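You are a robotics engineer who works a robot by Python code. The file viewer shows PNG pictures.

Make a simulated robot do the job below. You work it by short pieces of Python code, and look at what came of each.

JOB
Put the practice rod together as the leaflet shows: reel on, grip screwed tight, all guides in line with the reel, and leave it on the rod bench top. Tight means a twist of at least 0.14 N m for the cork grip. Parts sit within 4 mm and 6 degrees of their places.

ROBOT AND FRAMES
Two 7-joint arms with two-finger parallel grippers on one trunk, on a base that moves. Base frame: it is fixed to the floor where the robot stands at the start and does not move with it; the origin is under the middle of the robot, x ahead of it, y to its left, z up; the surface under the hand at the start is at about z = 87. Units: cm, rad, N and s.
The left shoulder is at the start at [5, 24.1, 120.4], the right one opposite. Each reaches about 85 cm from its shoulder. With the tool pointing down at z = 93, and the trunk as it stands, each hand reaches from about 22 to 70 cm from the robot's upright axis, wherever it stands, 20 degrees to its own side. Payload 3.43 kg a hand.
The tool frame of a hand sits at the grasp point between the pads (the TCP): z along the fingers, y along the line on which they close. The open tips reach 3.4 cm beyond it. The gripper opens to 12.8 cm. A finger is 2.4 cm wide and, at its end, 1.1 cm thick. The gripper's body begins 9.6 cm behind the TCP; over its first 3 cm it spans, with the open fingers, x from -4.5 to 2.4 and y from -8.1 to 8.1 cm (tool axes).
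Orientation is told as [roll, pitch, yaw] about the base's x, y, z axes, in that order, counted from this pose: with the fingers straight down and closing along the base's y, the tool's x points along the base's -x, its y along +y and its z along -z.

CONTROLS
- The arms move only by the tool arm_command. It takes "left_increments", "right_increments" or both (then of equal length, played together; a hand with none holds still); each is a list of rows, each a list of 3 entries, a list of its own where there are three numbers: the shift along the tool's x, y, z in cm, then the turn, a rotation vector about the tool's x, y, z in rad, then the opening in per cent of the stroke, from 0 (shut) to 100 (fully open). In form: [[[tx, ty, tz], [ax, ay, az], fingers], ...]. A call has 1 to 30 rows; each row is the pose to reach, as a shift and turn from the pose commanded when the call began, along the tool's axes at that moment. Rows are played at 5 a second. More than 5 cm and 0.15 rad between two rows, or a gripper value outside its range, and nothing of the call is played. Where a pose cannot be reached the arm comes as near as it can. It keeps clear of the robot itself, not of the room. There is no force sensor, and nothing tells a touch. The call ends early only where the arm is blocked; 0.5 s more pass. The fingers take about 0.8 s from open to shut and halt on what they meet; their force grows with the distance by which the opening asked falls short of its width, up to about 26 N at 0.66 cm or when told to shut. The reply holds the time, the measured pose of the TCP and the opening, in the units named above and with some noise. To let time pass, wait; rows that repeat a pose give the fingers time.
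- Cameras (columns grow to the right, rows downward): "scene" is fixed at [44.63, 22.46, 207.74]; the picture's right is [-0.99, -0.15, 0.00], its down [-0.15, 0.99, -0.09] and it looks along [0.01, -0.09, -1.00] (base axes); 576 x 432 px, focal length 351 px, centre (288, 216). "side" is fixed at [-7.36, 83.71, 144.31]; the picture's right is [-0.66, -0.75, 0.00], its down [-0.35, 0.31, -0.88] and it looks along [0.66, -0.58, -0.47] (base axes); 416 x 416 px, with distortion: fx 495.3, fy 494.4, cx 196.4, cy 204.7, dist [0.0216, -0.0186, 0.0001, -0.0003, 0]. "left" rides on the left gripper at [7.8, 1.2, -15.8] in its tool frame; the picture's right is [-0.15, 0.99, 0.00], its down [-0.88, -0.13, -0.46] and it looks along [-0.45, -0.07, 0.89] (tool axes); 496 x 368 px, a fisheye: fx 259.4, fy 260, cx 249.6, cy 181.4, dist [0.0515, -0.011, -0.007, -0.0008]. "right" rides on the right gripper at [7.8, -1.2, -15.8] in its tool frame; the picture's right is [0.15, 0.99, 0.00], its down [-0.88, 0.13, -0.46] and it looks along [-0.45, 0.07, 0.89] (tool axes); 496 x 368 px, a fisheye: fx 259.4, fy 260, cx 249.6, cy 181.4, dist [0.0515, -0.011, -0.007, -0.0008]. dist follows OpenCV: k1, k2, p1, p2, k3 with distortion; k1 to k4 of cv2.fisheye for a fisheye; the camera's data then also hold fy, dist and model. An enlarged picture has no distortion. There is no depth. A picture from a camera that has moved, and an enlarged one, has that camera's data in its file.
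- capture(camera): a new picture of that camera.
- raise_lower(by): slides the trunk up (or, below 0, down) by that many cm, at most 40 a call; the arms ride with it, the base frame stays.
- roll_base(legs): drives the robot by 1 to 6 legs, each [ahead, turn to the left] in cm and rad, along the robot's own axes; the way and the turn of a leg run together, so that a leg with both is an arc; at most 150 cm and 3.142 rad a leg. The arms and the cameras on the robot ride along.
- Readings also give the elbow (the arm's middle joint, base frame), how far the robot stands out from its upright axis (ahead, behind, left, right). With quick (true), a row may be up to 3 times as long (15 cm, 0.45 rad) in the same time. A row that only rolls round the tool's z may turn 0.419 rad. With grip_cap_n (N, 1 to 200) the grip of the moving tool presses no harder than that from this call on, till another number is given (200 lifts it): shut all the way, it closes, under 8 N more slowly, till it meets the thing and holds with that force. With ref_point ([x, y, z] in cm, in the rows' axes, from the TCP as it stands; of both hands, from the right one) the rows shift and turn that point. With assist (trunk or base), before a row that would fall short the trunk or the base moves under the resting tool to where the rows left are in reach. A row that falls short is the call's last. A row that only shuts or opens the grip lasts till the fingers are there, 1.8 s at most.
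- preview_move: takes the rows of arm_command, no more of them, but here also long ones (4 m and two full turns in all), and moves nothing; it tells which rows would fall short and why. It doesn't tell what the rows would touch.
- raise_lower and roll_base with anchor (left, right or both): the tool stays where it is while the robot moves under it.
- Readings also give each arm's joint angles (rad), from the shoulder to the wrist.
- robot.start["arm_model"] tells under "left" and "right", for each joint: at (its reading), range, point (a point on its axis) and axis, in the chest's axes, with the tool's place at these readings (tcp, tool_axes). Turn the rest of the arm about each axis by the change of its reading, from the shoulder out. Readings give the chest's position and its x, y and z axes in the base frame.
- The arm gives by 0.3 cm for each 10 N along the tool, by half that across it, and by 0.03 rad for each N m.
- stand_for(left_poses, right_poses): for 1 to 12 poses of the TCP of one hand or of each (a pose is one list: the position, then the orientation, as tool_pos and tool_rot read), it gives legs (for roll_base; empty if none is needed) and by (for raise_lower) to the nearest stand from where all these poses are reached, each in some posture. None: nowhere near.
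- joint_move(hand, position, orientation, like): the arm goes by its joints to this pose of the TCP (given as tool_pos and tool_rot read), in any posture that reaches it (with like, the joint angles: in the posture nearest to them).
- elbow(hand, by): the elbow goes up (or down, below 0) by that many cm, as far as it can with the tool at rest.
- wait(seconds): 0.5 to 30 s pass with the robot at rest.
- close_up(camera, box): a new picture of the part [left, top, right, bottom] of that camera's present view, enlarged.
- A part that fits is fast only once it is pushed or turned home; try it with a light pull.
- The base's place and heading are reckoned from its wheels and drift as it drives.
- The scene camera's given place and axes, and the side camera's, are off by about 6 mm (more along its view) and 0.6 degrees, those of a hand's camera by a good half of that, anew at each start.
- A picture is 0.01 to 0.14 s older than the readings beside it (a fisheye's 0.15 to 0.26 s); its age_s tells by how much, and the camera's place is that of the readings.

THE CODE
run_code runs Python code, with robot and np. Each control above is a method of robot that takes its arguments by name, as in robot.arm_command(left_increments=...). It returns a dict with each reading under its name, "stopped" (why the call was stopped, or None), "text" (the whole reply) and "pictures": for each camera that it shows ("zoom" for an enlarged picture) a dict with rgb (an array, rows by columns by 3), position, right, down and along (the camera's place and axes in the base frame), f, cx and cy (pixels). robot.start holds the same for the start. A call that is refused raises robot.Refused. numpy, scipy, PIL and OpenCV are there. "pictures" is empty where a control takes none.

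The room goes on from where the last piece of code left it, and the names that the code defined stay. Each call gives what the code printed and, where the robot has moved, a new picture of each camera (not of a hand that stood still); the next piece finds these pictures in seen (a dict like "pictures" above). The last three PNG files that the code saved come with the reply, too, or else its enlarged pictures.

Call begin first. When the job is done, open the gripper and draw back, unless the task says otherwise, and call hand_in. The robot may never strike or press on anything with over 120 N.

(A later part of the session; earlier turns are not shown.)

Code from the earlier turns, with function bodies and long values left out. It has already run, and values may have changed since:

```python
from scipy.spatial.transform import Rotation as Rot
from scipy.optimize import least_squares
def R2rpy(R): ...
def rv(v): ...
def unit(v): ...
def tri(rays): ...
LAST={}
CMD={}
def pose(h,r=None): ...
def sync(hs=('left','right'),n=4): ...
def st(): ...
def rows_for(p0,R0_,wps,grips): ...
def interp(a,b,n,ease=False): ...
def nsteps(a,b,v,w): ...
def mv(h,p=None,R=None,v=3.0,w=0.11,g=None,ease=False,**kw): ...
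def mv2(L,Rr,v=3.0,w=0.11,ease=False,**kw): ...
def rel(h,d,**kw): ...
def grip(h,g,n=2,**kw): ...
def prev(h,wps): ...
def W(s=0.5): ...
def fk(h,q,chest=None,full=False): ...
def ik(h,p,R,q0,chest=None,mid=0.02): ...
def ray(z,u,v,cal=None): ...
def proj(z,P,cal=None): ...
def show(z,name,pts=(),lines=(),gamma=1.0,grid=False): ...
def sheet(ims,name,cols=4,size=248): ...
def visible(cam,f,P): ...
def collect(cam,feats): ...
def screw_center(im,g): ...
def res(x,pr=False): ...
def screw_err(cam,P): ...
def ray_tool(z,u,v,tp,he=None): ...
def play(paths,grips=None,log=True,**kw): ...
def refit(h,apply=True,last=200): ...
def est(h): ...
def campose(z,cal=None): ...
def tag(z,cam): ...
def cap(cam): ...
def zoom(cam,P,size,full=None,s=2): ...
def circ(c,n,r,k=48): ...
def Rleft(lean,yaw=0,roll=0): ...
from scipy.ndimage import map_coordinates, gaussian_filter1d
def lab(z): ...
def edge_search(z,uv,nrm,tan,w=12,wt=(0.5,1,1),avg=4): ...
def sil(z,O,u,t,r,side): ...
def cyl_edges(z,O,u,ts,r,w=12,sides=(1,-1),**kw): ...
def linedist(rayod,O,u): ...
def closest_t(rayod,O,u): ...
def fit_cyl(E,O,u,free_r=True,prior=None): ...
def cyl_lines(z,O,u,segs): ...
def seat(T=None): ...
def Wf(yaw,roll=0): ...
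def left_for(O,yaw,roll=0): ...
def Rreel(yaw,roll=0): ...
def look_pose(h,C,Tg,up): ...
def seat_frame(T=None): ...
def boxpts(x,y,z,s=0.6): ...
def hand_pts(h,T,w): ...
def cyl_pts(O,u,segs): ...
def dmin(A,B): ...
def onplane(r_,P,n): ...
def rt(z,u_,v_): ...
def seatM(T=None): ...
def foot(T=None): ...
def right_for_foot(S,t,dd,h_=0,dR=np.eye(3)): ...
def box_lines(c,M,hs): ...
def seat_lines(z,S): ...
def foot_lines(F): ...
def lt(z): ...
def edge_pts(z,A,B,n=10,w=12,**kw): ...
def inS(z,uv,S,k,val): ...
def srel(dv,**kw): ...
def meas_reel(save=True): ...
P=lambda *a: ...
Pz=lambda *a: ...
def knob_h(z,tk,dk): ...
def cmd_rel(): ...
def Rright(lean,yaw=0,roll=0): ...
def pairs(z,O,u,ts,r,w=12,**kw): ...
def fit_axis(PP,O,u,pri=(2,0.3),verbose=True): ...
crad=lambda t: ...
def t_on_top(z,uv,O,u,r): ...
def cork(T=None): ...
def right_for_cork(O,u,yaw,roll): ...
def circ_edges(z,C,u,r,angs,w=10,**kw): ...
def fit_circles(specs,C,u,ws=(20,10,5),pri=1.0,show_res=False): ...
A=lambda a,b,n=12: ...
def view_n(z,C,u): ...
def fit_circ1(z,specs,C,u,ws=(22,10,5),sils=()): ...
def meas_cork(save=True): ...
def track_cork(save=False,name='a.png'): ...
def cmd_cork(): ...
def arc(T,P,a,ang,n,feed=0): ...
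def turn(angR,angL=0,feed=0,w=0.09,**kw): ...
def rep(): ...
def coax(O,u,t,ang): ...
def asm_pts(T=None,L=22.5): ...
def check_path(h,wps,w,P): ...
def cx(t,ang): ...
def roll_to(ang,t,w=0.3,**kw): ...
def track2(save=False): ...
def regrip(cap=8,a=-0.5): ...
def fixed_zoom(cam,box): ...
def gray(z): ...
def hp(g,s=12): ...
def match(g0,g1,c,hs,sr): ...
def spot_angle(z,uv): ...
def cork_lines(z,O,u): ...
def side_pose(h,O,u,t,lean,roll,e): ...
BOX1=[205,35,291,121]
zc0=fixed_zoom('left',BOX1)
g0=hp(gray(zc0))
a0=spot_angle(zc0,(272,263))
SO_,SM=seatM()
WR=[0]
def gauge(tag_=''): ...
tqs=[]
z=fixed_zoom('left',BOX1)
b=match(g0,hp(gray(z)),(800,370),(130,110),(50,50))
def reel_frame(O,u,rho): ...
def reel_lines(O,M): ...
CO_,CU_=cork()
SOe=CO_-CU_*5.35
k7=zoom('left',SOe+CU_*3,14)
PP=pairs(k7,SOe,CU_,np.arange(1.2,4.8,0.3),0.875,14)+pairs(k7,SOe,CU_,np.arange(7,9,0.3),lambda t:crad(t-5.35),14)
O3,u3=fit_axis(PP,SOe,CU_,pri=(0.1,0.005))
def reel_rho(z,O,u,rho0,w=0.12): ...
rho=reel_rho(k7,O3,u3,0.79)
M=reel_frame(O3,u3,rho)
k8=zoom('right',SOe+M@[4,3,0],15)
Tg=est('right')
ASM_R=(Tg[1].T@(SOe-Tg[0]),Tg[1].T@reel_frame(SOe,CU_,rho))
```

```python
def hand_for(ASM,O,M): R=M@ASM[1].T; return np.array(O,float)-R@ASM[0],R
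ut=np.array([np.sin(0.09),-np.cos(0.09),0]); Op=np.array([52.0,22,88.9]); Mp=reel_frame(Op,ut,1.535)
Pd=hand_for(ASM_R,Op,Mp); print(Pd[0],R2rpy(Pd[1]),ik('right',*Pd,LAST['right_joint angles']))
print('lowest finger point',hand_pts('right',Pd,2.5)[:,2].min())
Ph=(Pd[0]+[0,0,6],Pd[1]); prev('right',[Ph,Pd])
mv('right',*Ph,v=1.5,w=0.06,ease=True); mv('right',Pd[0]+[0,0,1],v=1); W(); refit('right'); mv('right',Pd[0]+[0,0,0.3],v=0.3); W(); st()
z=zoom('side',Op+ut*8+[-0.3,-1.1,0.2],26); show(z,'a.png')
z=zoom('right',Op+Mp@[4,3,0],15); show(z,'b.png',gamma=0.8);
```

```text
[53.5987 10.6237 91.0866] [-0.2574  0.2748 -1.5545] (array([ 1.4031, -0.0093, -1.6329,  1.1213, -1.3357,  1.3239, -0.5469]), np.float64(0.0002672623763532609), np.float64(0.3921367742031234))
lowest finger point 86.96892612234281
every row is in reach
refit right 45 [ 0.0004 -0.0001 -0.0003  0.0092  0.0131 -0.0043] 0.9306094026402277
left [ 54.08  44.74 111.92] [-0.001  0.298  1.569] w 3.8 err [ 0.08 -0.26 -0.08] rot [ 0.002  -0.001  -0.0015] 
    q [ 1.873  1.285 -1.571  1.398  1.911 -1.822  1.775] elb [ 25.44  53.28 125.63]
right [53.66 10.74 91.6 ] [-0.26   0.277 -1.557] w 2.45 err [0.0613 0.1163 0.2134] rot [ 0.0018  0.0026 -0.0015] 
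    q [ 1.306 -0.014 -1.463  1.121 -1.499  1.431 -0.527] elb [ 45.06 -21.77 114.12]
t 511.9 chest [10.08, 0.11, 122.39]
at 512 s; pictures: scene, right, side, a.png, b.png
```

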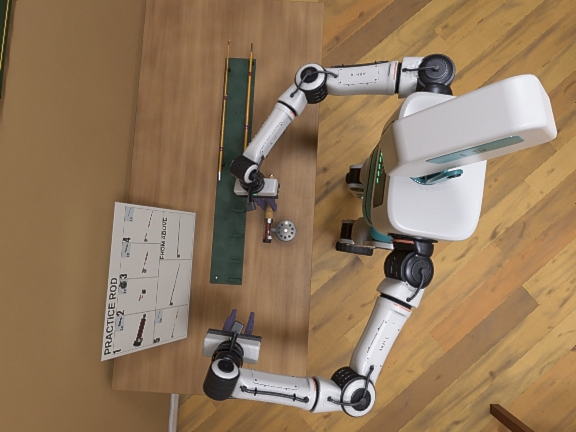

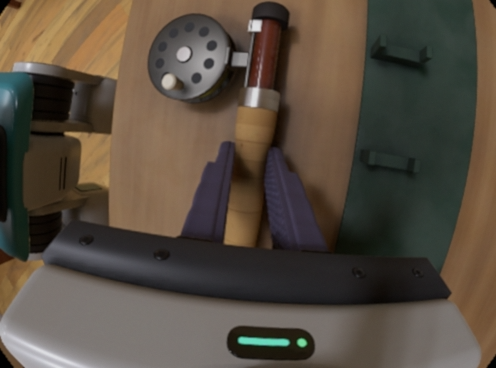

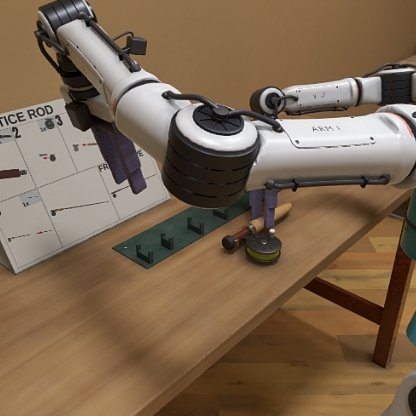

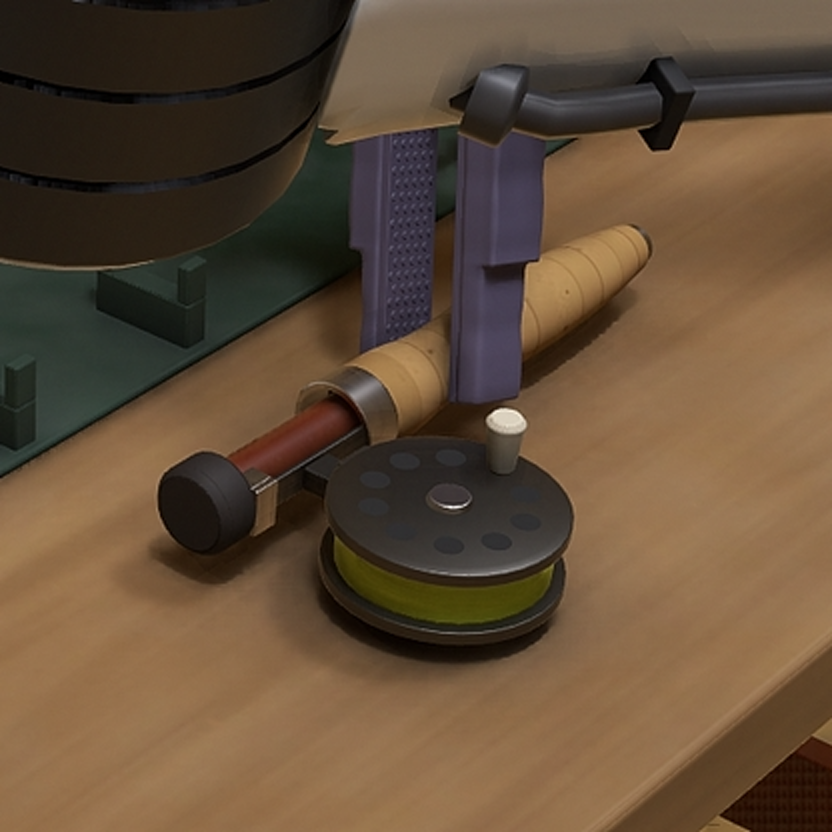

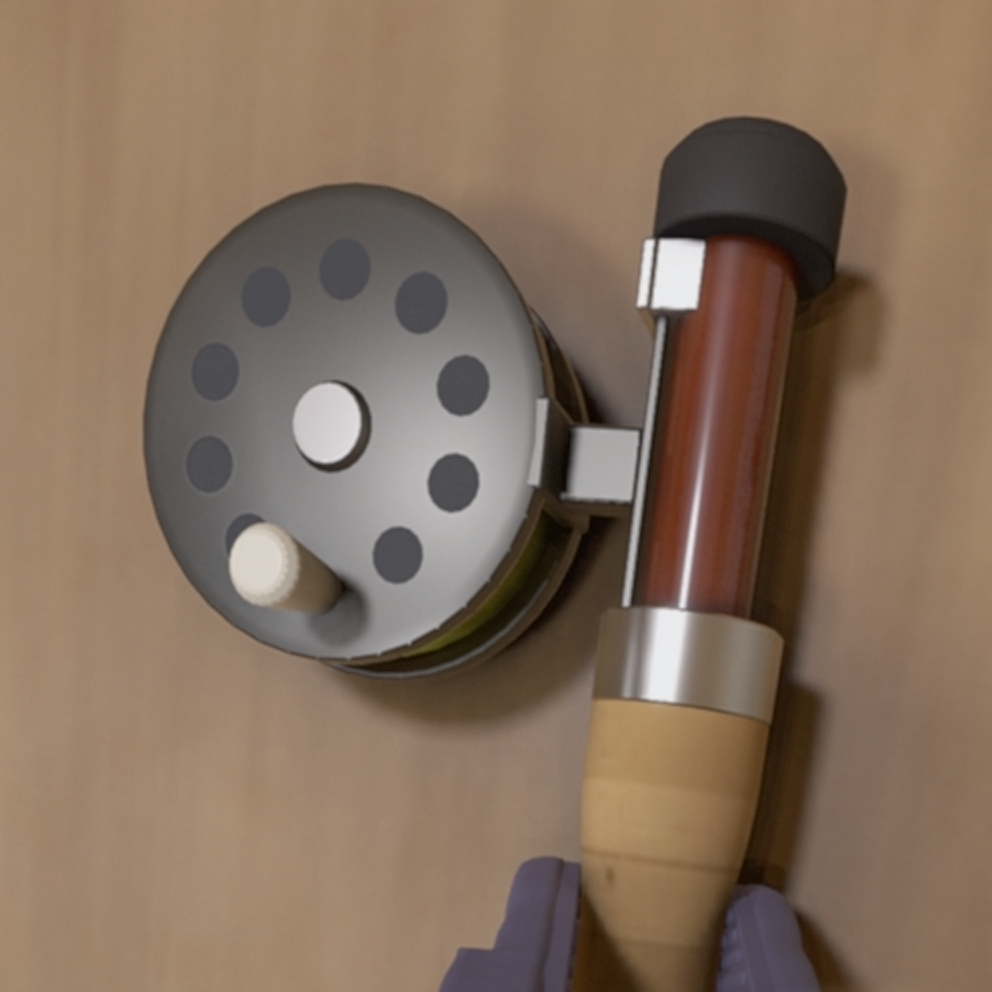

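```python
mv('right',Pd[0]+[0,0,0.02],v=0.1,log=False)
grip('right',0,n=3,grip_cap_n=3,log=False); W(1); grip('right',0,n=3,grip_cap_n=1,log=False); W(1)
grip('right',26,log=False); W(); st()
z=zoom('side',Op+ut*8+[-0.3,-1.1,0.2],26); show(z,'a.png')
mv('right',CMD['right'][0]-CMD['right'][1][:,2]*1.0,g=32,v=0.4,grip_cap_n=200); mv('right',CMD['right'][0]-CMD['right'][1][:,2]*8,v=1.5); W()
p1=zoom('right',Op+Mp@[8,2,0],24); show(p1,'b.png',gamma=0.8,lines=reel_lines(Op-[0,0,0.43],Mp));
```

```text
left [ 54.07  44.74 111.92] [-0.001  0.296  1.567] w 3.8 err [ 0.07 -0.26 -0.08] rot [ 0.004  -0.001  -0.0035] 
    q [ 1.873  1.285 -1.571  1.398  1.911 -1.822  1.775] elb [ 25.44  53.28 125.63]
right [53.59 10.73 91.18] [-0.258  0.273 -1.553] w 3.34 err [-0.0087  0.1063  0.0734] rot [-0.0022  0.0006  0.0019] 
    q [ 1.302 -0.023 -1.468  1.107 -1.501  1.431 -0.539] elb [ 44.93 -21.59 114.46]
t 517.6 chest [10.07, 0.1, 122.39]
at 521 s; pictures: scene, right, side, a.png, b.png
```

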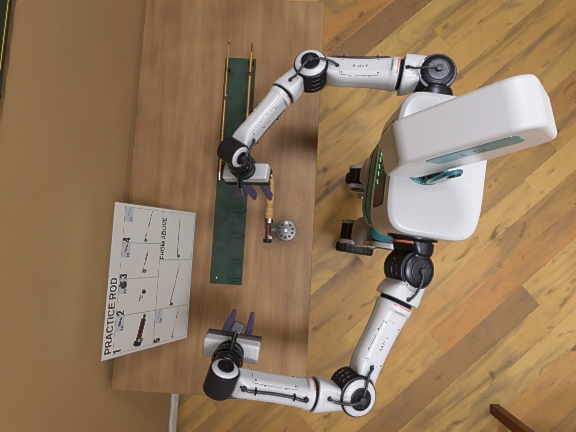

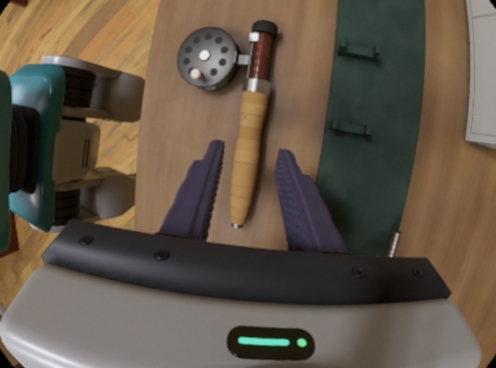

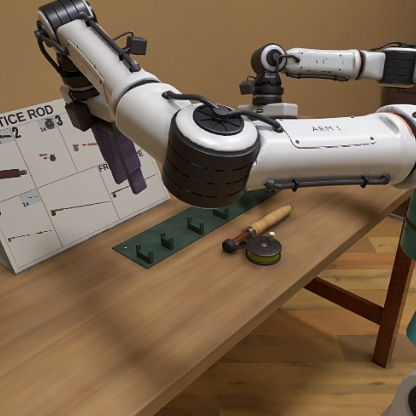

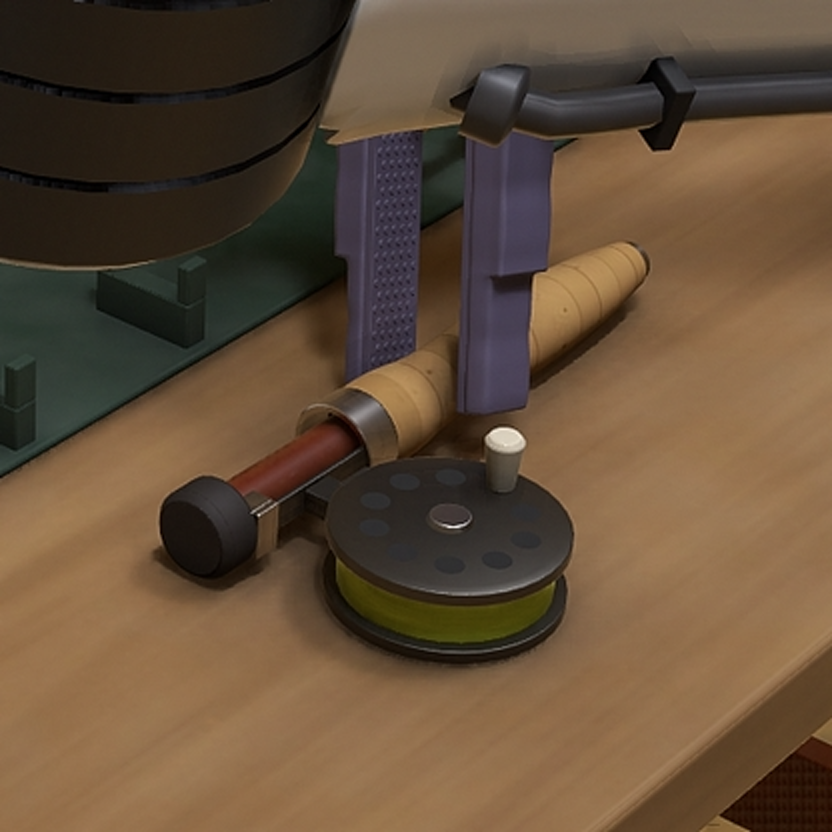

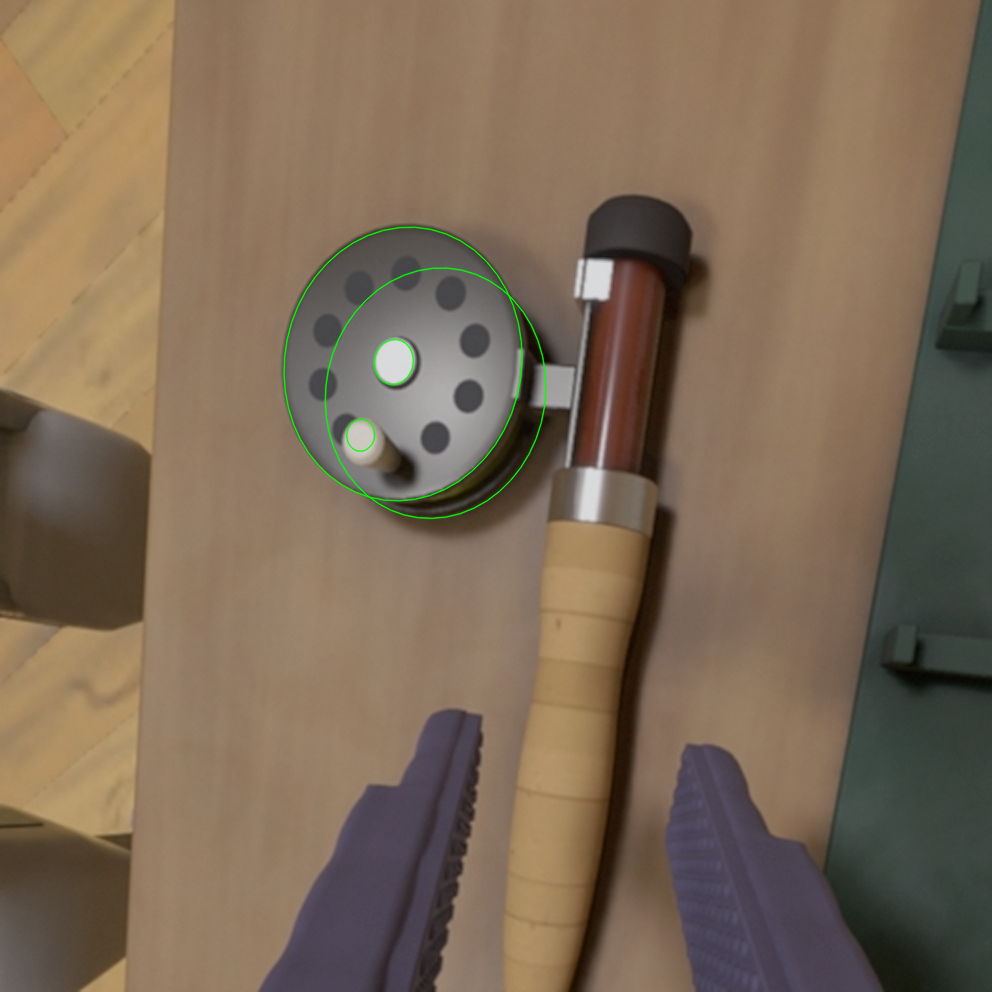

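```python
M0_=np.array([63.1,2.6,91.0]); Mu=unit([0.093,-0.996,0]); T0_=np.array([71.1,5.3,91.0]); Tu=Mu.copy()
SV={}
plan=[('top1',side_pose('right',M0_+[3,0,0],Mu,10,0.35,0.0,-8)),('side1',side_pose('right',M0_+[3,0,0],Mu,11,0.35,-0.8,-12)),('side2',side_pose('right',M0_+[3,0,0],Mu,37,0.2,-0.8,-12)),('top2',side_pose('right',M0_+[2,0,0],Mu,37,0.2,-0.1,-8))]
q=LAST['right_joint angles']
for n,w in plan:
    q,e,m=ik('right',*w,q); print(n,w[0].round(1),q.round(2),round(e,2),round(m,2),hand_pts('right',w,12.8)[:,2].min().round(1))
prev('right',[w for n,w in plan]);
```

```text
top1 [ 67.4 -11.2 101.7] [ 1.62  0.48 -1.61  1.15 -1.23  1.38 -1.02] 0.0 0.62 98.1
side1 [ 57.3 -14.6 101.1] [ 0.84  1.06 -0.99  2.33 -2.37  1.03 -0.57] 0.0 0.18 93.1
side2 [ 59.  -38.3 101.5] [ 0.31  1.69 -0.55  2.06 -1.68  0.49 -1.24] 0.0 0.46 93.6
top2 [ 67.6 -36.6 102.1] [ 1.66  0.88 -1.63  1.13 -1.34  1.48 -1.44] 0.0 0.53 97.8
every row is in reach
at 521 s; pictures: scene, side
```

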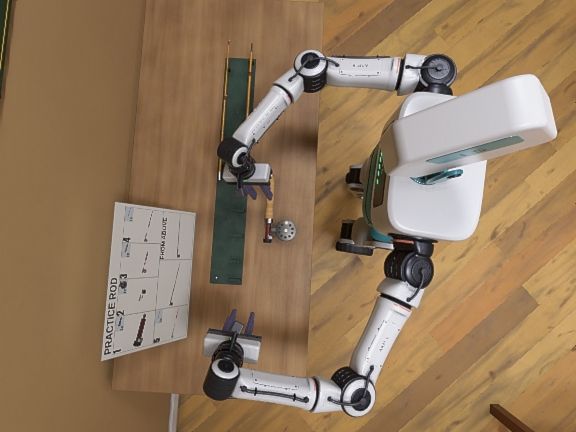

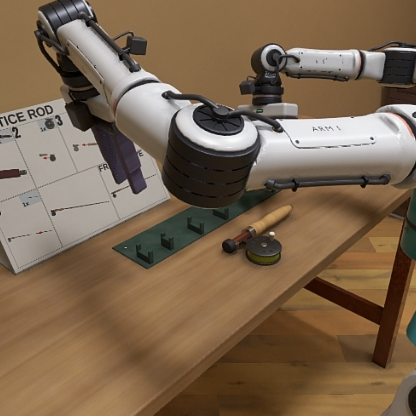

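```python
rel('right',[0,-3,4]); 
for n,w in plan:
    mv('right',*w,g=100); W(); f=cap('right')
    c=M0_+[4,0,0]+Mu*(7 if n[-1]=='1' else 36)
    SV[n]=zoom('right',c,24,f)
    if n[-1]=='1':
        SV[n+'m0']=zoom('right',M0_+Mu*2,8,f); SV[n+'m1']=zoom('right',M0_+Mu*14,8,f); SV[n+'t0']=zoom('right',T0_+Tu*2,8,f); SV[n+'t1']=zoom('right',T0_+Tu*9.5,8,f)
    else:
        SV[n+'m2']=zoom('right',M0_+Mu*37.5,8,f); SV[n+'t2']=zoom('right',T0_+Tu*31,8,f)
st()
sheet([show(SV[k],None,gamma=0.8) for k in ('top1','side1','top2','side2')],'a.png',2,600)
sheet([show(SV[k],None,gamma=0.8) for k in ('top1m0','top1m1','top2m2','side1m0','side1m1','side2m2')],'b.png',3,496)
sheet([show(SV[k],None,gamma=0.8) for k in ('top1t0','top1t1','top2t2','side1t0','side1t1','side2t2')],'c.png',3,496)
```

```text
left [ 54.08  44.74 111.92] [0.    0.299 1.569] w 3.8 err [ 0.08 -0.26 -0.08] rot [ 0.001  -0.     -0.0018] 
    q [ 1.871  1.285 -1.573  1.4    1.911 -1.819  1.775] elb [ 25.54  53.12 125.46]
right [ 67.67 -36.59 102.04] [ 0.103  0.2   -1.452] w 12.8 err [ 0.0302  0.0085 -0.0769] rot [ 0.0011 -0.0008  0.0053] 
    q [ 1.471  0.866 -1.302  1.124 -1.527  1.588 -1.428] elb [ 36.25 -46.41 121.1 ]
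t 531.7 chest [10.14, 0.0, 122.66]
at 532 s; pictures: scene, right, side, a.png, b.png, c.png
```

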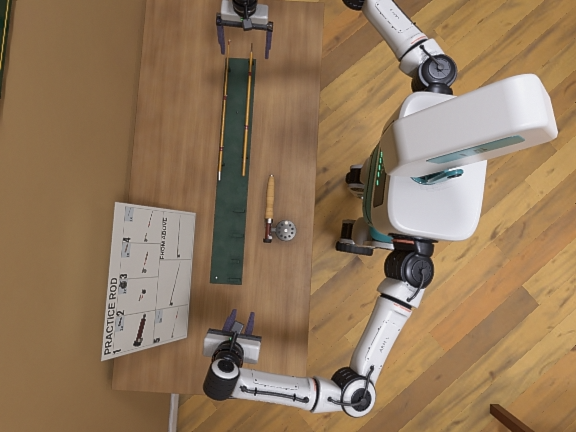

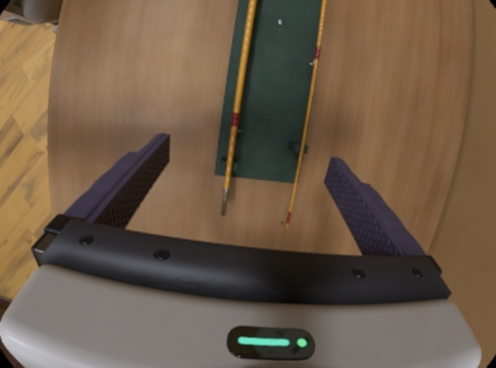

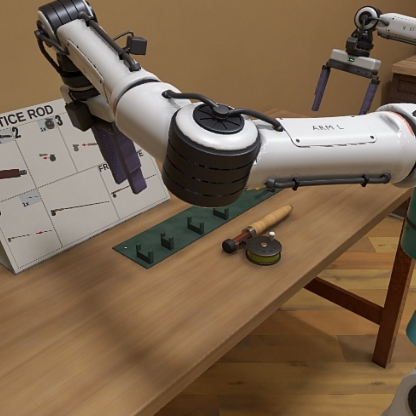

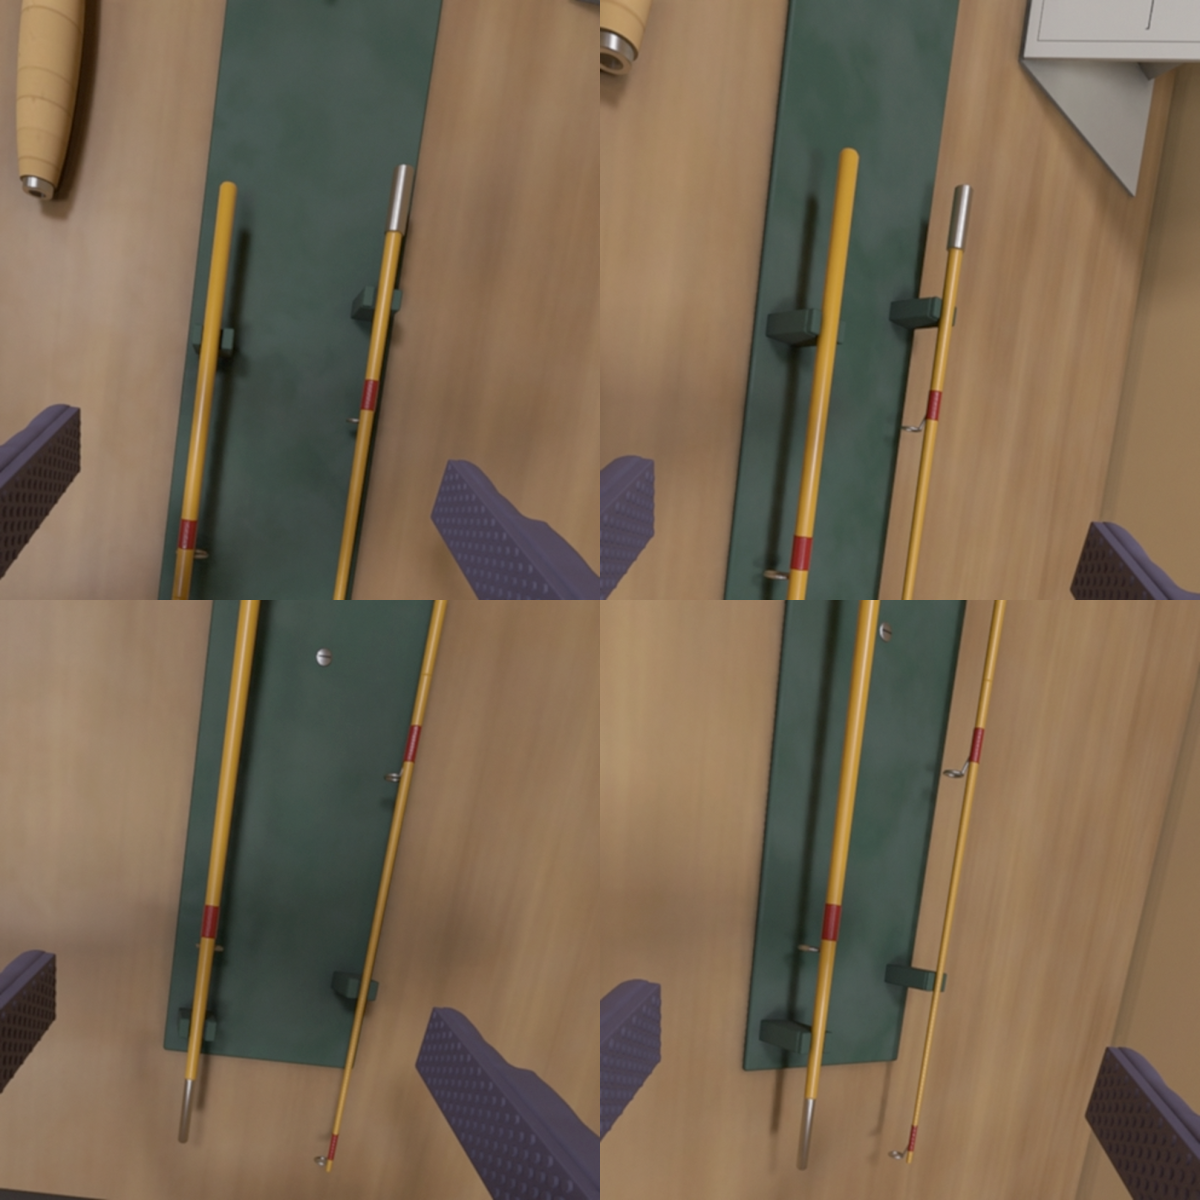

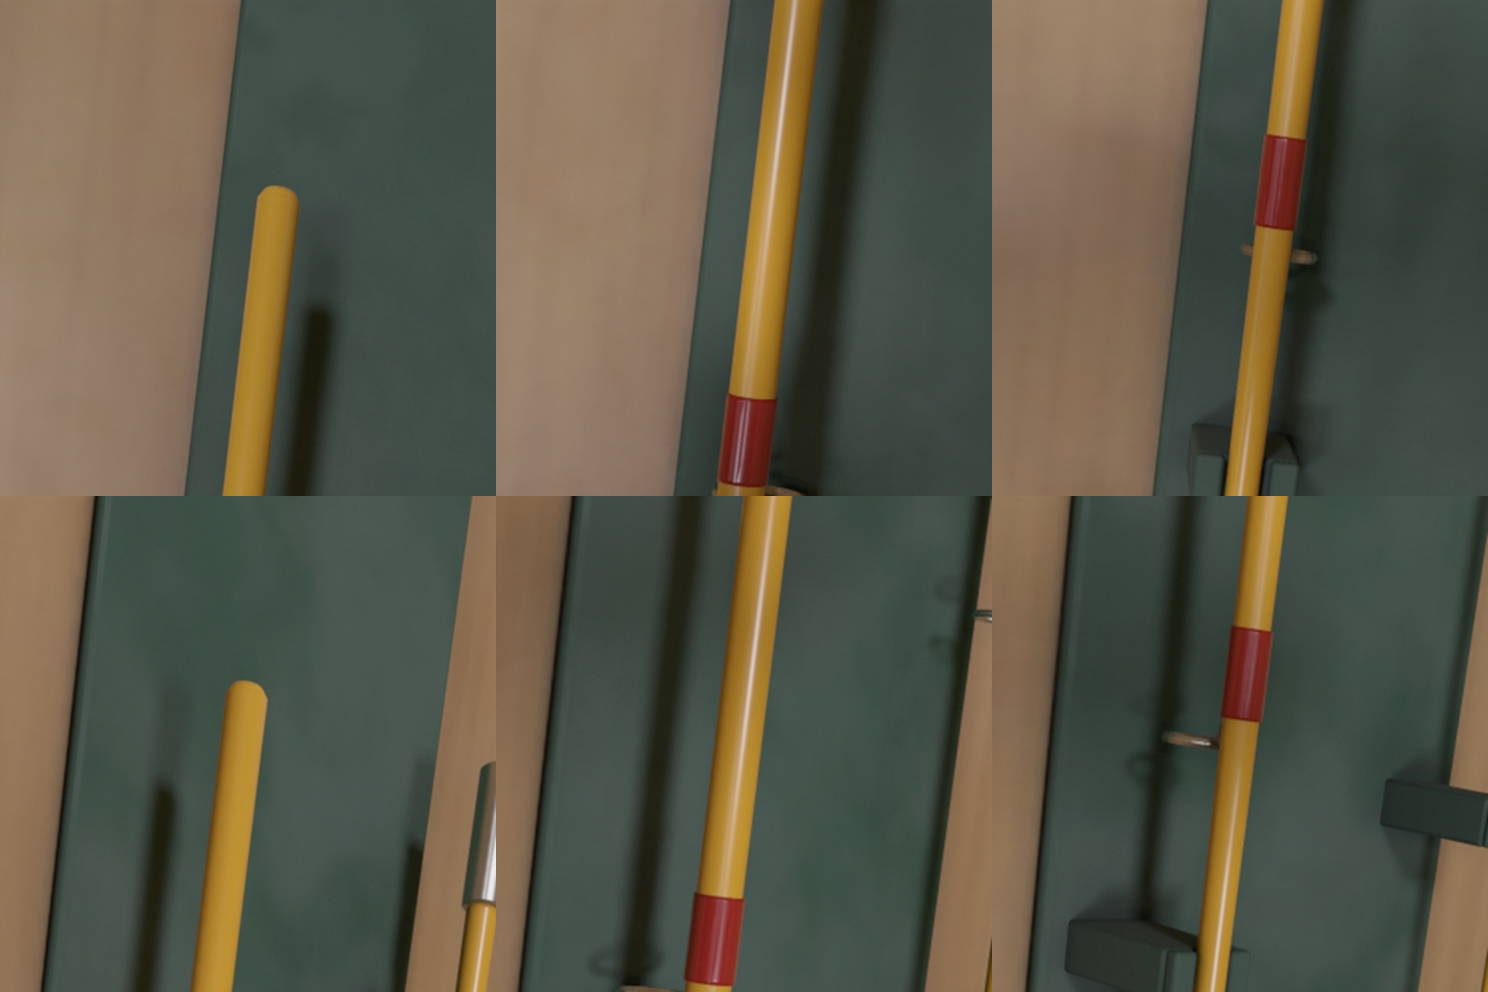

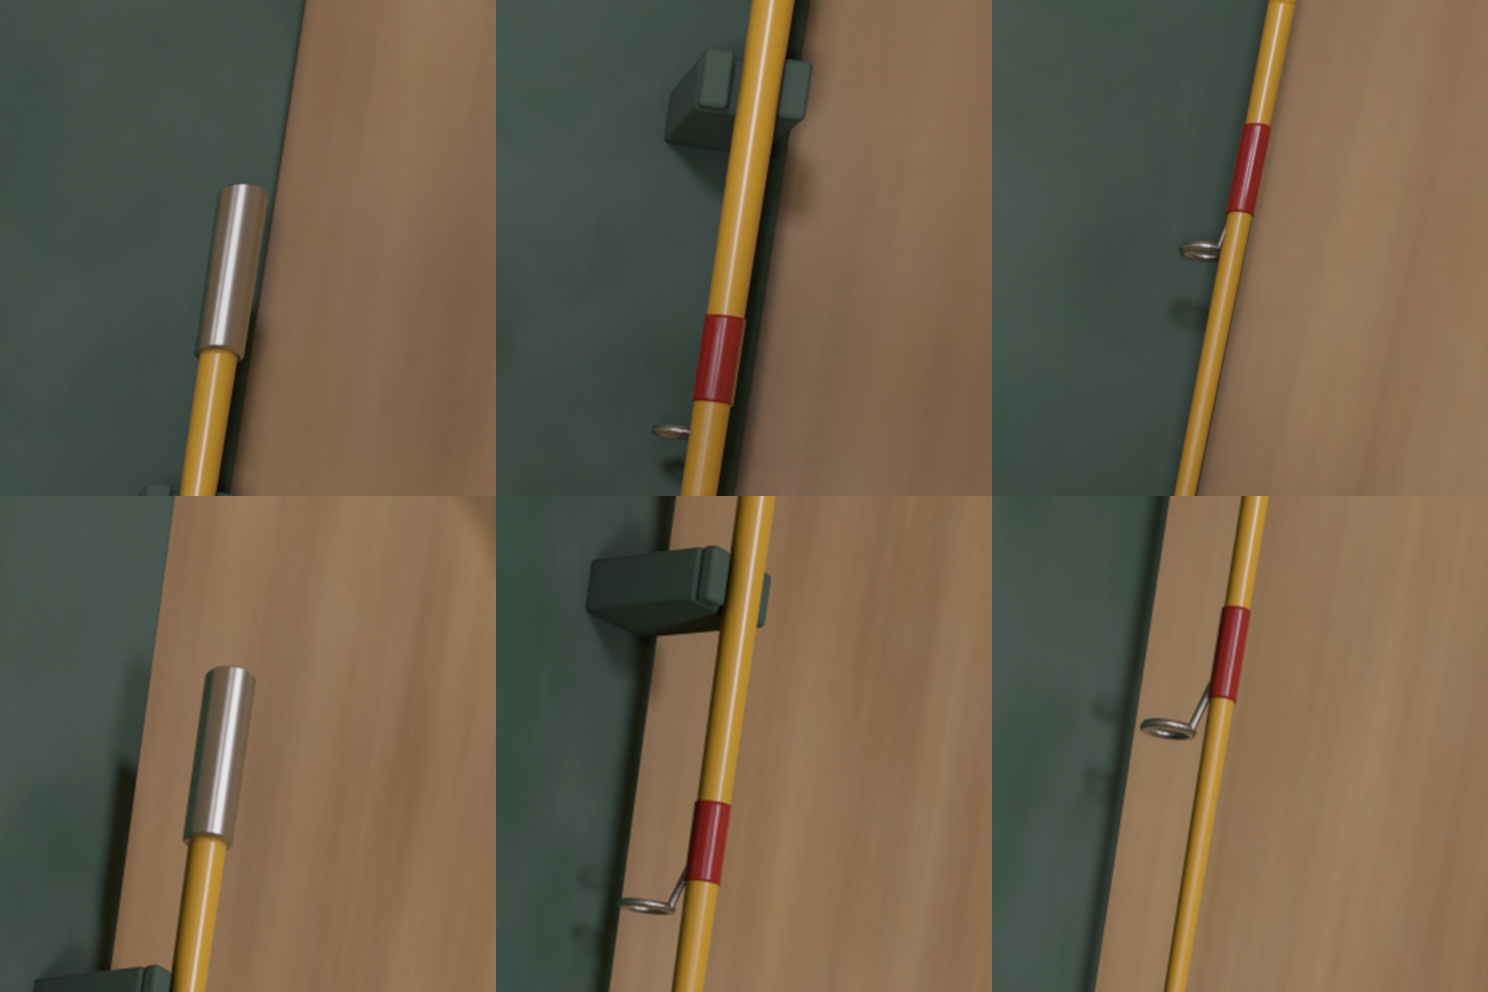

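```python
k_=992/600
def mr(n,x,y): return ray(SV[n],(x+0.5)*k_-0.5,(y+0.5)*k_-0.5)
Ma,e1=tri([mr('top1',228,184),mr('side1',249,151)]); Mb,e2=tri([mr('top2',183,541),mr('side2',202,568)])
Ta,e3=tri([mr('top1',405,167),mr('side1',364,187)]); Tb,e4=tri([mr('top2',329,570),mr('side2',309,563)])
print(Ma,Mb,np.linalg.norm(Ma-Mb),e1,e2); print(Ta,Tb,np.linalg.norm(Ta-Tb),e3,e4)
def fit_rod(a,b,rad,t1,t2):
    O,u=a,unit(b-a)
    for w_ in (7,4):
        PP=sum([pairs(SV[n],O,u,t1,rad,w_,wt=(0.3,0.5,1)) for n in ('top1','side1')],[])+sum([pairs(SV[n],O,u,t2,rad,w_,wt=(0.3,0.5,1)) for n in ('top2','side2')],[])
        O,u=fit_axis(PP,O,u)
    tt=np.array([p[2] for p in PP]); rr=np.array([abs(linedist(p[0],O,u)-linedist(p[1],O,u))/2 for p in PP])
    s=least_squares(lambda x:(x[0]+x[1]*tt-rr)/0.01,[0.3,0],loss='cauchy'); print('radius',s.x)
    return O,u,s.x
MO,MU,mrad=fit_rod(Ma,Mb,lambda t:0.38-0.0028*t,np.arange(0.6,15,0.6),np.arange(25,44,0.6))
TO,TU,trad=fit_rod(Ta,Tb,lambda t:0.32-0.0036*t,np.arange(3.5,18,0.6),np.arange(27,46,0.6))
def rel_(P,O,u):
    M=reel_frame(O,u,0); v=M.T@(P-O); return np.round([v[0],np.hypot(v[1],v[2]),np.arctan2(v[2],v[1])],3)
print('mid rest',[closest_t(mr('top1',*p),MO,MU) for p in ((213,327),(211,354))],'wrap',[closest_t(mr('top1',*p),MO,MU) for p in ((189,520),(186,549))],'wrap2',[closest_t(mr('top2',*p),MO,MU) for p in ((212,305),(208,338))],'ferrule',closest_t(mr('top2',191,479),MO,MU))
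print('tip ferrule',closest_t(mr('top1',394,232),TO,TU),'rest',[closest_t(mr('top1',*p),TO,TU) for p in ((386,288),(382,311))],'wrap',[closest_t(mr('top1',*p),TO,TU) for p in ((371,380),(367,410))])
P,e=tri([ray(SV['top2m2'],(1279-992)*2,254*2),ray(SV['side2m2'],(1203-992)*2,(742-496)*2)]); print('mid guide 2',rel_(P,MO,MU),e)
P,e=tri([ray(SV['top2t2'],(1204-992)*2,251*2),ray(SV['side2t2'],(1168-992)*2,(729-496)*2)]); print('tip guide 2',rel_(P,TO,TU),e)
P,e=tri([ray(SV['top1t1'],(680-496)*2,432*2),ray(SV['side1t1'],(648-496)*2,(906-496)*2)]); print('tip guide 1',rel_(P,TO,TU),e)
```

```text
[63.215   2.2371 90.4457] [ 67.9877 -44.5678  90.2949] 47.047791054037965 [0.007, 0.007] [0.025, 0.025]
[71.2188  5.1228 90.3715] [ 76.2542 -44.8534  90.2261] 50.22941230170667 [0.005, 0.005] [0.006, 0.006]
axis fit n 112 med res 0.0068 [63.2204  2.2375 90.4926] [ 0.1012 -0.9949 -0.0053]
axis fit n 112 med res 0.0051 [63.221   2.2376 90.4923] [ 0.1011 -0.9949 -0.0052]
radius [ 0.4038 -0.0023]
axis fit n 114 med res 0.0060 [71.0994  5.1101 90.5696] [ 0.1009 -0.9949 -0.006 ]
axis fit n 114 med res 0.0053 [71.0978  5.11   90.5743] [ 0.1009 -0.9949 -0.0061]
radius [ 0.3849 -0.0055]
mid rest [np.float64(6.585323153016159), np.float64(7.859741894960918)] wrap [np.float64(16.07058509412475), np.float64(17.556847716289088)] wrap2 [np.float64(35.04097236872659), np.float64(36.57382637613476)] ferrule 43.66404649746486
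tip ferrule 3.0647660385673716 rest [np.float64(5.673454640271517), np.float64(6.764419497950618)] wrap [np.float64(10.094304088586801), np.float64(11.566812165249184)]
mid guide 2 [37.079  1.166 -0.211] [0.004, 0.004]
tip guide 2 [30.11   1.113  0.119] [0.017, 0.017]
tip guide 1 [12.104  1.126  0.237] [0.022, 0.022]
at 532 s; pictures: none, as the robot has not moved
```

```python
YW=(0.0,0.1,1)
def fit_rod(a,b,rad,t1,t2):
    O,u=a,unit(b-a)
    for w_ in (7,4):
        PP=sum([pairs(SV[n],O,u,t1,rad,w_,wt=YW) for n in ('top1','side1')],[])+sum([pairs(SV[n],O,u,t2,rad,w_,wt=YW) for n in ('top2','side2')],[])
        O,u=fit_axis(PP,O,u)
    tt=np.array([p[2] for p in PP]); rr=np.array([abs(linedist(p[0],O,u)-linedist(p[1],O,u))/2 for p in PP])
    s=least_squares(lambda x:(x[0]+x[1]*tt-rr)/0.01,[0.3,0],loss='cauchy'); print('radius',s.x)
    return O,u,s.x
MO,MU,mrad=fit_rod(Ma,Mb,lambda t:0.39-0.0024*t,np.arange(0.6,15,0.6),np.arange(25,43,0.6))
TO,TU,trad=fit_rod(Ta,Tb,lambda t:0.32-0.0036*t,np.arange(3.5,18,0.6),np.arange(27,46,0.6))
P,e=tri([ray(SV['top2m2'],(1279-992)*2,254*2),ray(SV['side2m2'],(1203-992)*2,(742-496)*2)]); print('mid guide 2',rel_(P,MO,MU),e)
P,e=tri([ray(SV['top2t2'],(1204-992)*2,251*2),ray(SV['side2t2'],(1168-992)*2,(729-496)*2)]); print('tip guide 2',rel_(P,TO,TU),e)
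P,e=tri([ray(SV['top1t1'],(680-496)*2,432*2),ray(SV['side1t1'],(648-496)*2,(906-496)*2)]); print('tip guide 1',rel_(P,TO,TU),e)
def rod_lines(z,O,u,rad,t0,t1): return [[sil(z,O,u,t,rad[0]+rad[1]*t,sd) for t in (t0,t1)] for sd in (1,-1)]
sheet([show(SV[k],None,gamma=0.8,lines=rod_lines(SV[k],MO,MU,mrad,0,43.6)+rod_lines(SV[k],TO,TU,trad,3,50)) for k in ('top1m0','side1m0','top2m2','top1t0','side1t0','side2t2')],'a.png',3,496)
```

```text
axis fit n 108 med res 0.0066 [63.2203  2.2375 90.4911] [ 0.1012 -0.9948 -0.0053]
axis fit n 108 med res 0.0059 [63.2207  2.2375 90.4906] [ 0.1013 -0.9948 -0.0053]
radius [ 0.4084 -0.0022]
axis fit n 114 med res 0.0078 [71.1002  5.1103 90.5579] [ 0.1016 -0.9948 -0.0074]
axis fit n 114 med res 0.0067 [71.1003  5.1103 90.5575] [ 0.1016 -0.9948 -0.0073]
radius [ 0.3204 -0.0033]
mid guide 2 [37.079  1.157 -0.208] [0.004, 0.004]
tip guide 2 [30.112  1.062  0.147] [0.017, 0.017]
tip guide 1 [12.106  1.098  0.253] [0.022, 0.022]
at 532 s; pictures: a.png
```

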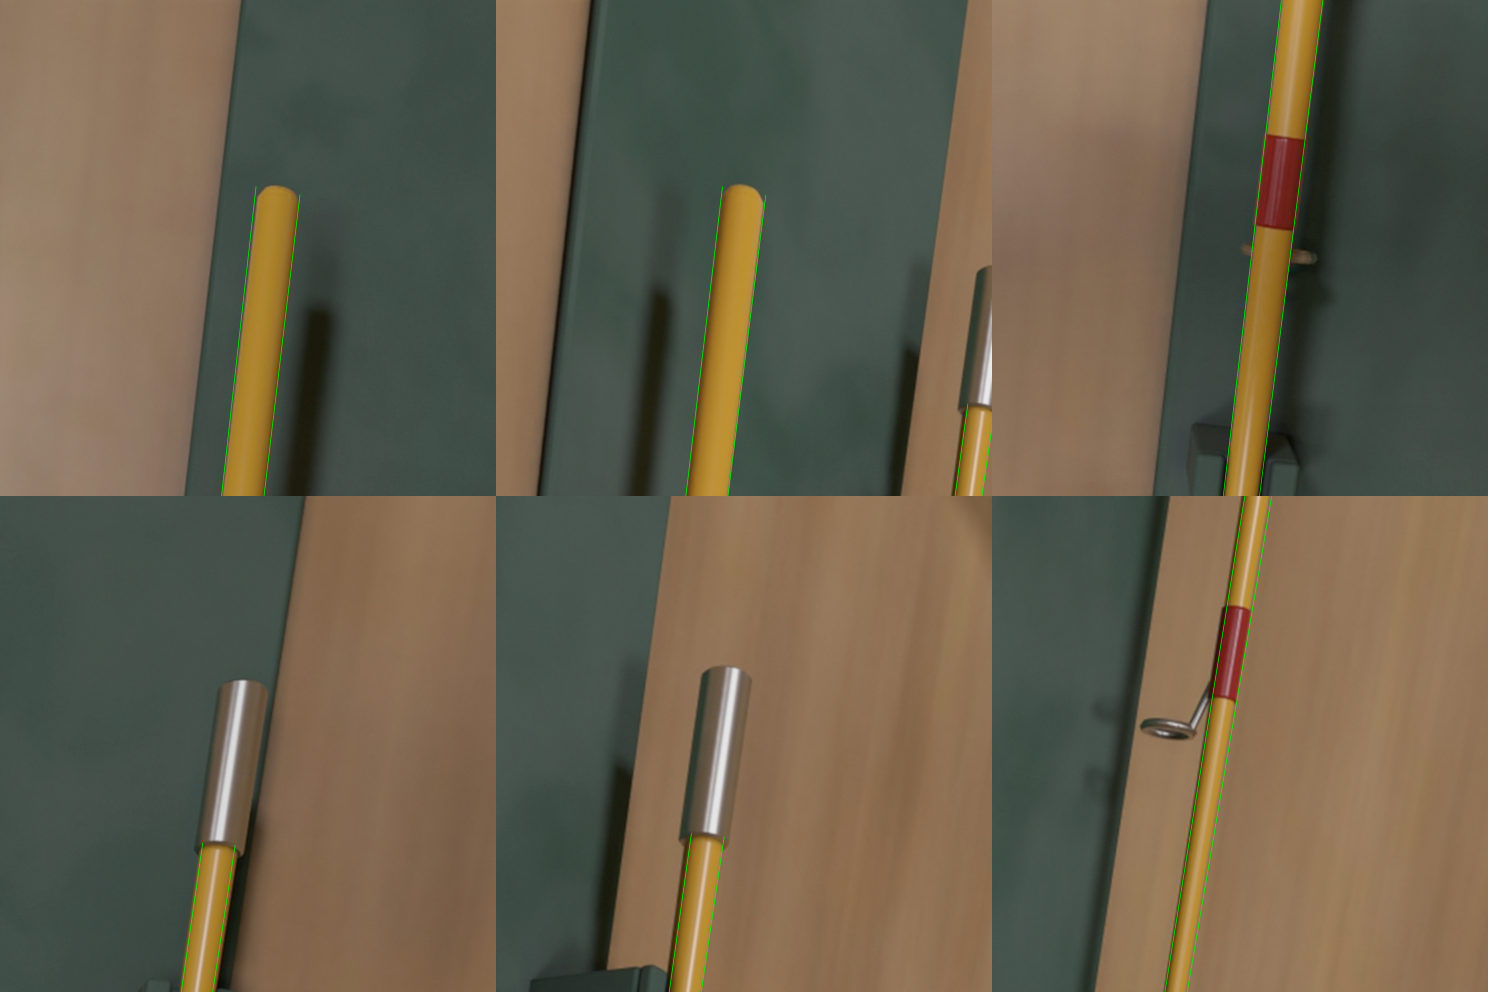

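```python
mv('right',[62,-30,106],Rright(0.35,0.09,-0.2),g=40)
Ot=Op.copy(); Ot[2]=88.46
O1,u1=Ot+ut*5.35,ut
for w_ in (14,6):
    PP=pairs(p1,O1,u1,np.arange(1.6,15,0.4),crad,w_,wt=(0.15,0.3,1)); O1,u1=fit_axis(PP,O1,u1,pri=(0.1,0.01))
G=side_pose('left',O1,u1,5.45,0.5,0.0,0.88); Gp=(G[0]-G[1][:,2]*8,G[1]); print(ik('left',*G,LAST['left_joint angles']))
w1=(np.array([53,25,104.]),G[1]); prev('left',[w1,Gp,G])
mv('left',*w1,g=36); mv('left',*Gp,v=2); W(); refit('left'); st()
p2=zoom('left',O1+u1*5,24)
for w_ in (14,6):
    PP=pairs(p1,O1,u1,np.arange(1.6,15,0.4),crad,w_,wt=(0.15,0.3,1))[:0]+pairs(p2,O1,u1,np.arange(1.6,15,0.4),crad,w_,wt=(0.15,0.3,1)); O1,u1=fit_axis(PP,O1,u1,pri=(0.1,0.01))
Bc,n,r=fit_circ1(p2,[(1.38,1.5,A(-70,70,24))],O1,u1,ws=(14,6)); print((Bc-O1)@u1,r); O1=O1+u1*((Bc-O1)@u1)
show(p2,'a.png',gamma=0.8,lines=cork_lines(p2,O1,u1)+reel_lines(O1-u1*5.35,reel_frame(O1,u1,1.545)));
```

```text
axis fit n 33 med res 0.0024 [52.5421 16.6772 88.4502] [ 0.0905 -0.9959 -0.    ]
axis fit n 34 med res 0.0023 [52.5424 16.6772 88.4514] [ 0.0906 -0.9959  0.    ]
(array([ 0.9121,  0.8723, -1.1166,  1.9121,  1.4339, -1.2089,  2.5513]), np.float64(0.0003111186877761625), np.float64(0.4506316091986933))
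every row is in reach
refit left 24 [-0.0001  0.0002 -0.0003 -0.0131 -0.0099 -0.0005] 0.868127079044951
left [52.52 16.19 97.66] [0.    0.5   1.655] w 4.65 err [-0.046  -0.0729 -0.0231] rot [ 0.0001 -0.0002 -0.0062] 
    q [ 1.496  1.059 -1.62   1.981  1.784 -1.065  2.498] elb [ 32.16  49.9  121.16]
right [ 61.99 -30.05 105.91] [ 0.206  0.34  -1.407] w 5.06 err [-0.01 -0.05 -0.09] rot [-0.0037  0.0056  0.0036] 
    q [ 1.424  1.058 -1.204  1.569 -1.4    1.496 -1.19 ] elb [ 31.59 -50.11 120.67]
t 537.4 chest [10.13, 0.0, 122.66]
axis fit n 34 med res 0.0081 [52.4002 16.6643 88.4659] [ 0.0868 -0.9962  0.0004]
axis fit n 34 med res 0.0081 [52.3986 16.6641 88.4712] [ 0.0868 -0.9962  0.0008]
-0.11095508087781858 0.370288559357561
at 537 s; pictures: scene, right, left, side, a.png
```

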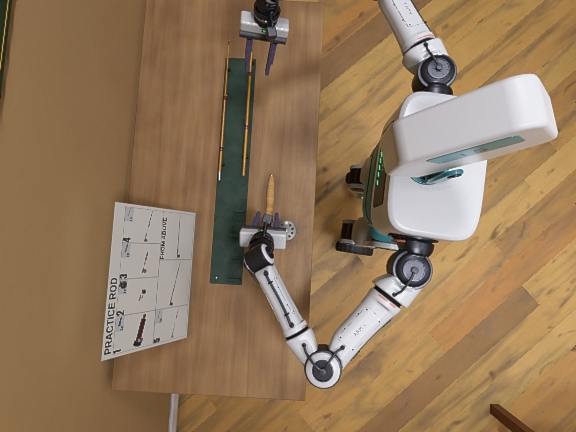

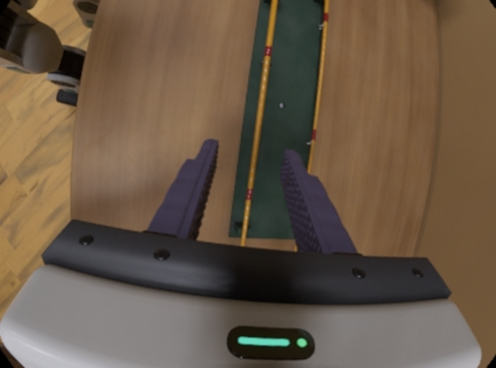

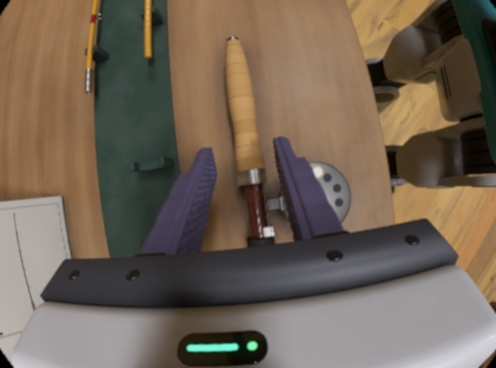

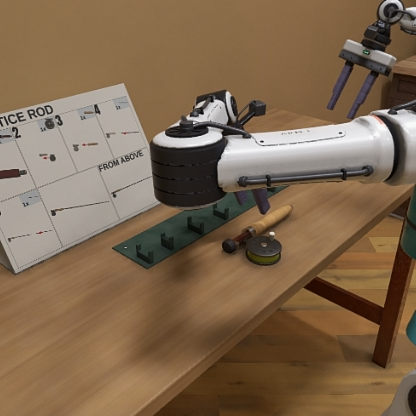

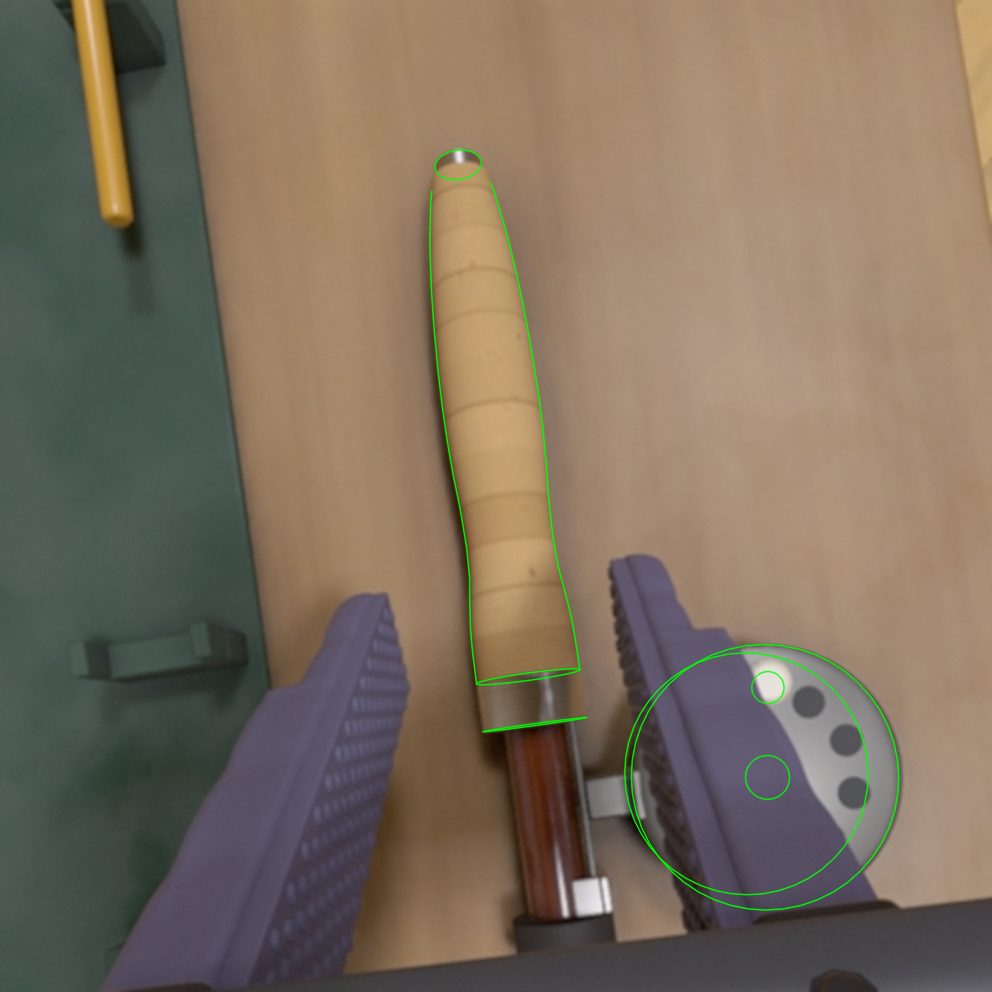

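```python
O1[2]=88.47; u1[2]=0; u1=unit(u1)
G=side_pose('left',O1,u1,5.45,0.5,0.0,0.88); G=(G[0]-G[1][:,1]*0.08,G[1])
mv('left',G[0]-G[1][:,2]*2,G[1],v=1.5,g=32); mv('left',*G,v=0.4); W(); st()
p3=zoom('left',O1+u1*8,20)
PP=pairs(p3,O1,u1,np.arange(1.6,15,0.4),crad,12,wt=(0.15,0.3,1)); O2,u2=fit_axis(PP,O1,u1,pri=(0.1,0.01)); Tl=est('left'); print('in tool',Tl[1].T@(O2+u2*5.45-Tl[0]),Tl[1].T@u2)
grip('left',0,grip_cap_n=6,log=False); W(); grip('left',0,grip_cap_n=200,log=False); W(); print(LAST['left_grip_width'])
Tl=est('left'); ASM_L=(Tl[1].T@(O2-u2*5.35-Tl[0]),Tl[1].T@reel_frame(O2,u2,1.545))
def asm(T=None):
    p,R=T or est('left'); return p+R@ASM_L[0],R@ASM_L[1]
rel('left',[0,0,2],v=0.5); rel('left',[0,0,8],v=1.5,ease=True); W()
O,M=asm(); p4=zoom('left',O+M[:,0]*12,24); show(p4,'a.png',gamma=0.8,lines=cork_lines(p4,O+M[:,0]*5.35,M[:,0])+reel_lines(O,M));
```

```text
left [52.79 12.56 90.64] [0.    0.5   1.655] w 4.13 err [-0.0468  0.0042 -0.0415] rot [-0.      0.     -0.0027] 
    q [ 1.433  0.922 -1.773  1.916  1.658 -0.869  2.557] elb [ 35.32  47.56 119.46]
right [ 61.99 -30.06 105.92] [ 0.206  0.34  -1.407] w 5.06 err [-0.01 -0.06 -0.08] rot [-0.0037  0.0056  0.0036] 
    q [ 1.422  1.058 -1.206  1.569 -1.4    1.494 -1.192] elb [ 31.53 -50.35 120.96]
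t 540.5 chest [9.98, 0.0, 122.7]
axis fit n 34 med res 0.0068 [52.4228 16.7776 88.4788] [ 0.0872 -0.9962  0.0005]
in tool [0.0136 0.0266 2.5004] [ 0.8778 -0.0031  0.479 ]
2.55
at 548 s; pictures: scene, left, side, a.png
```

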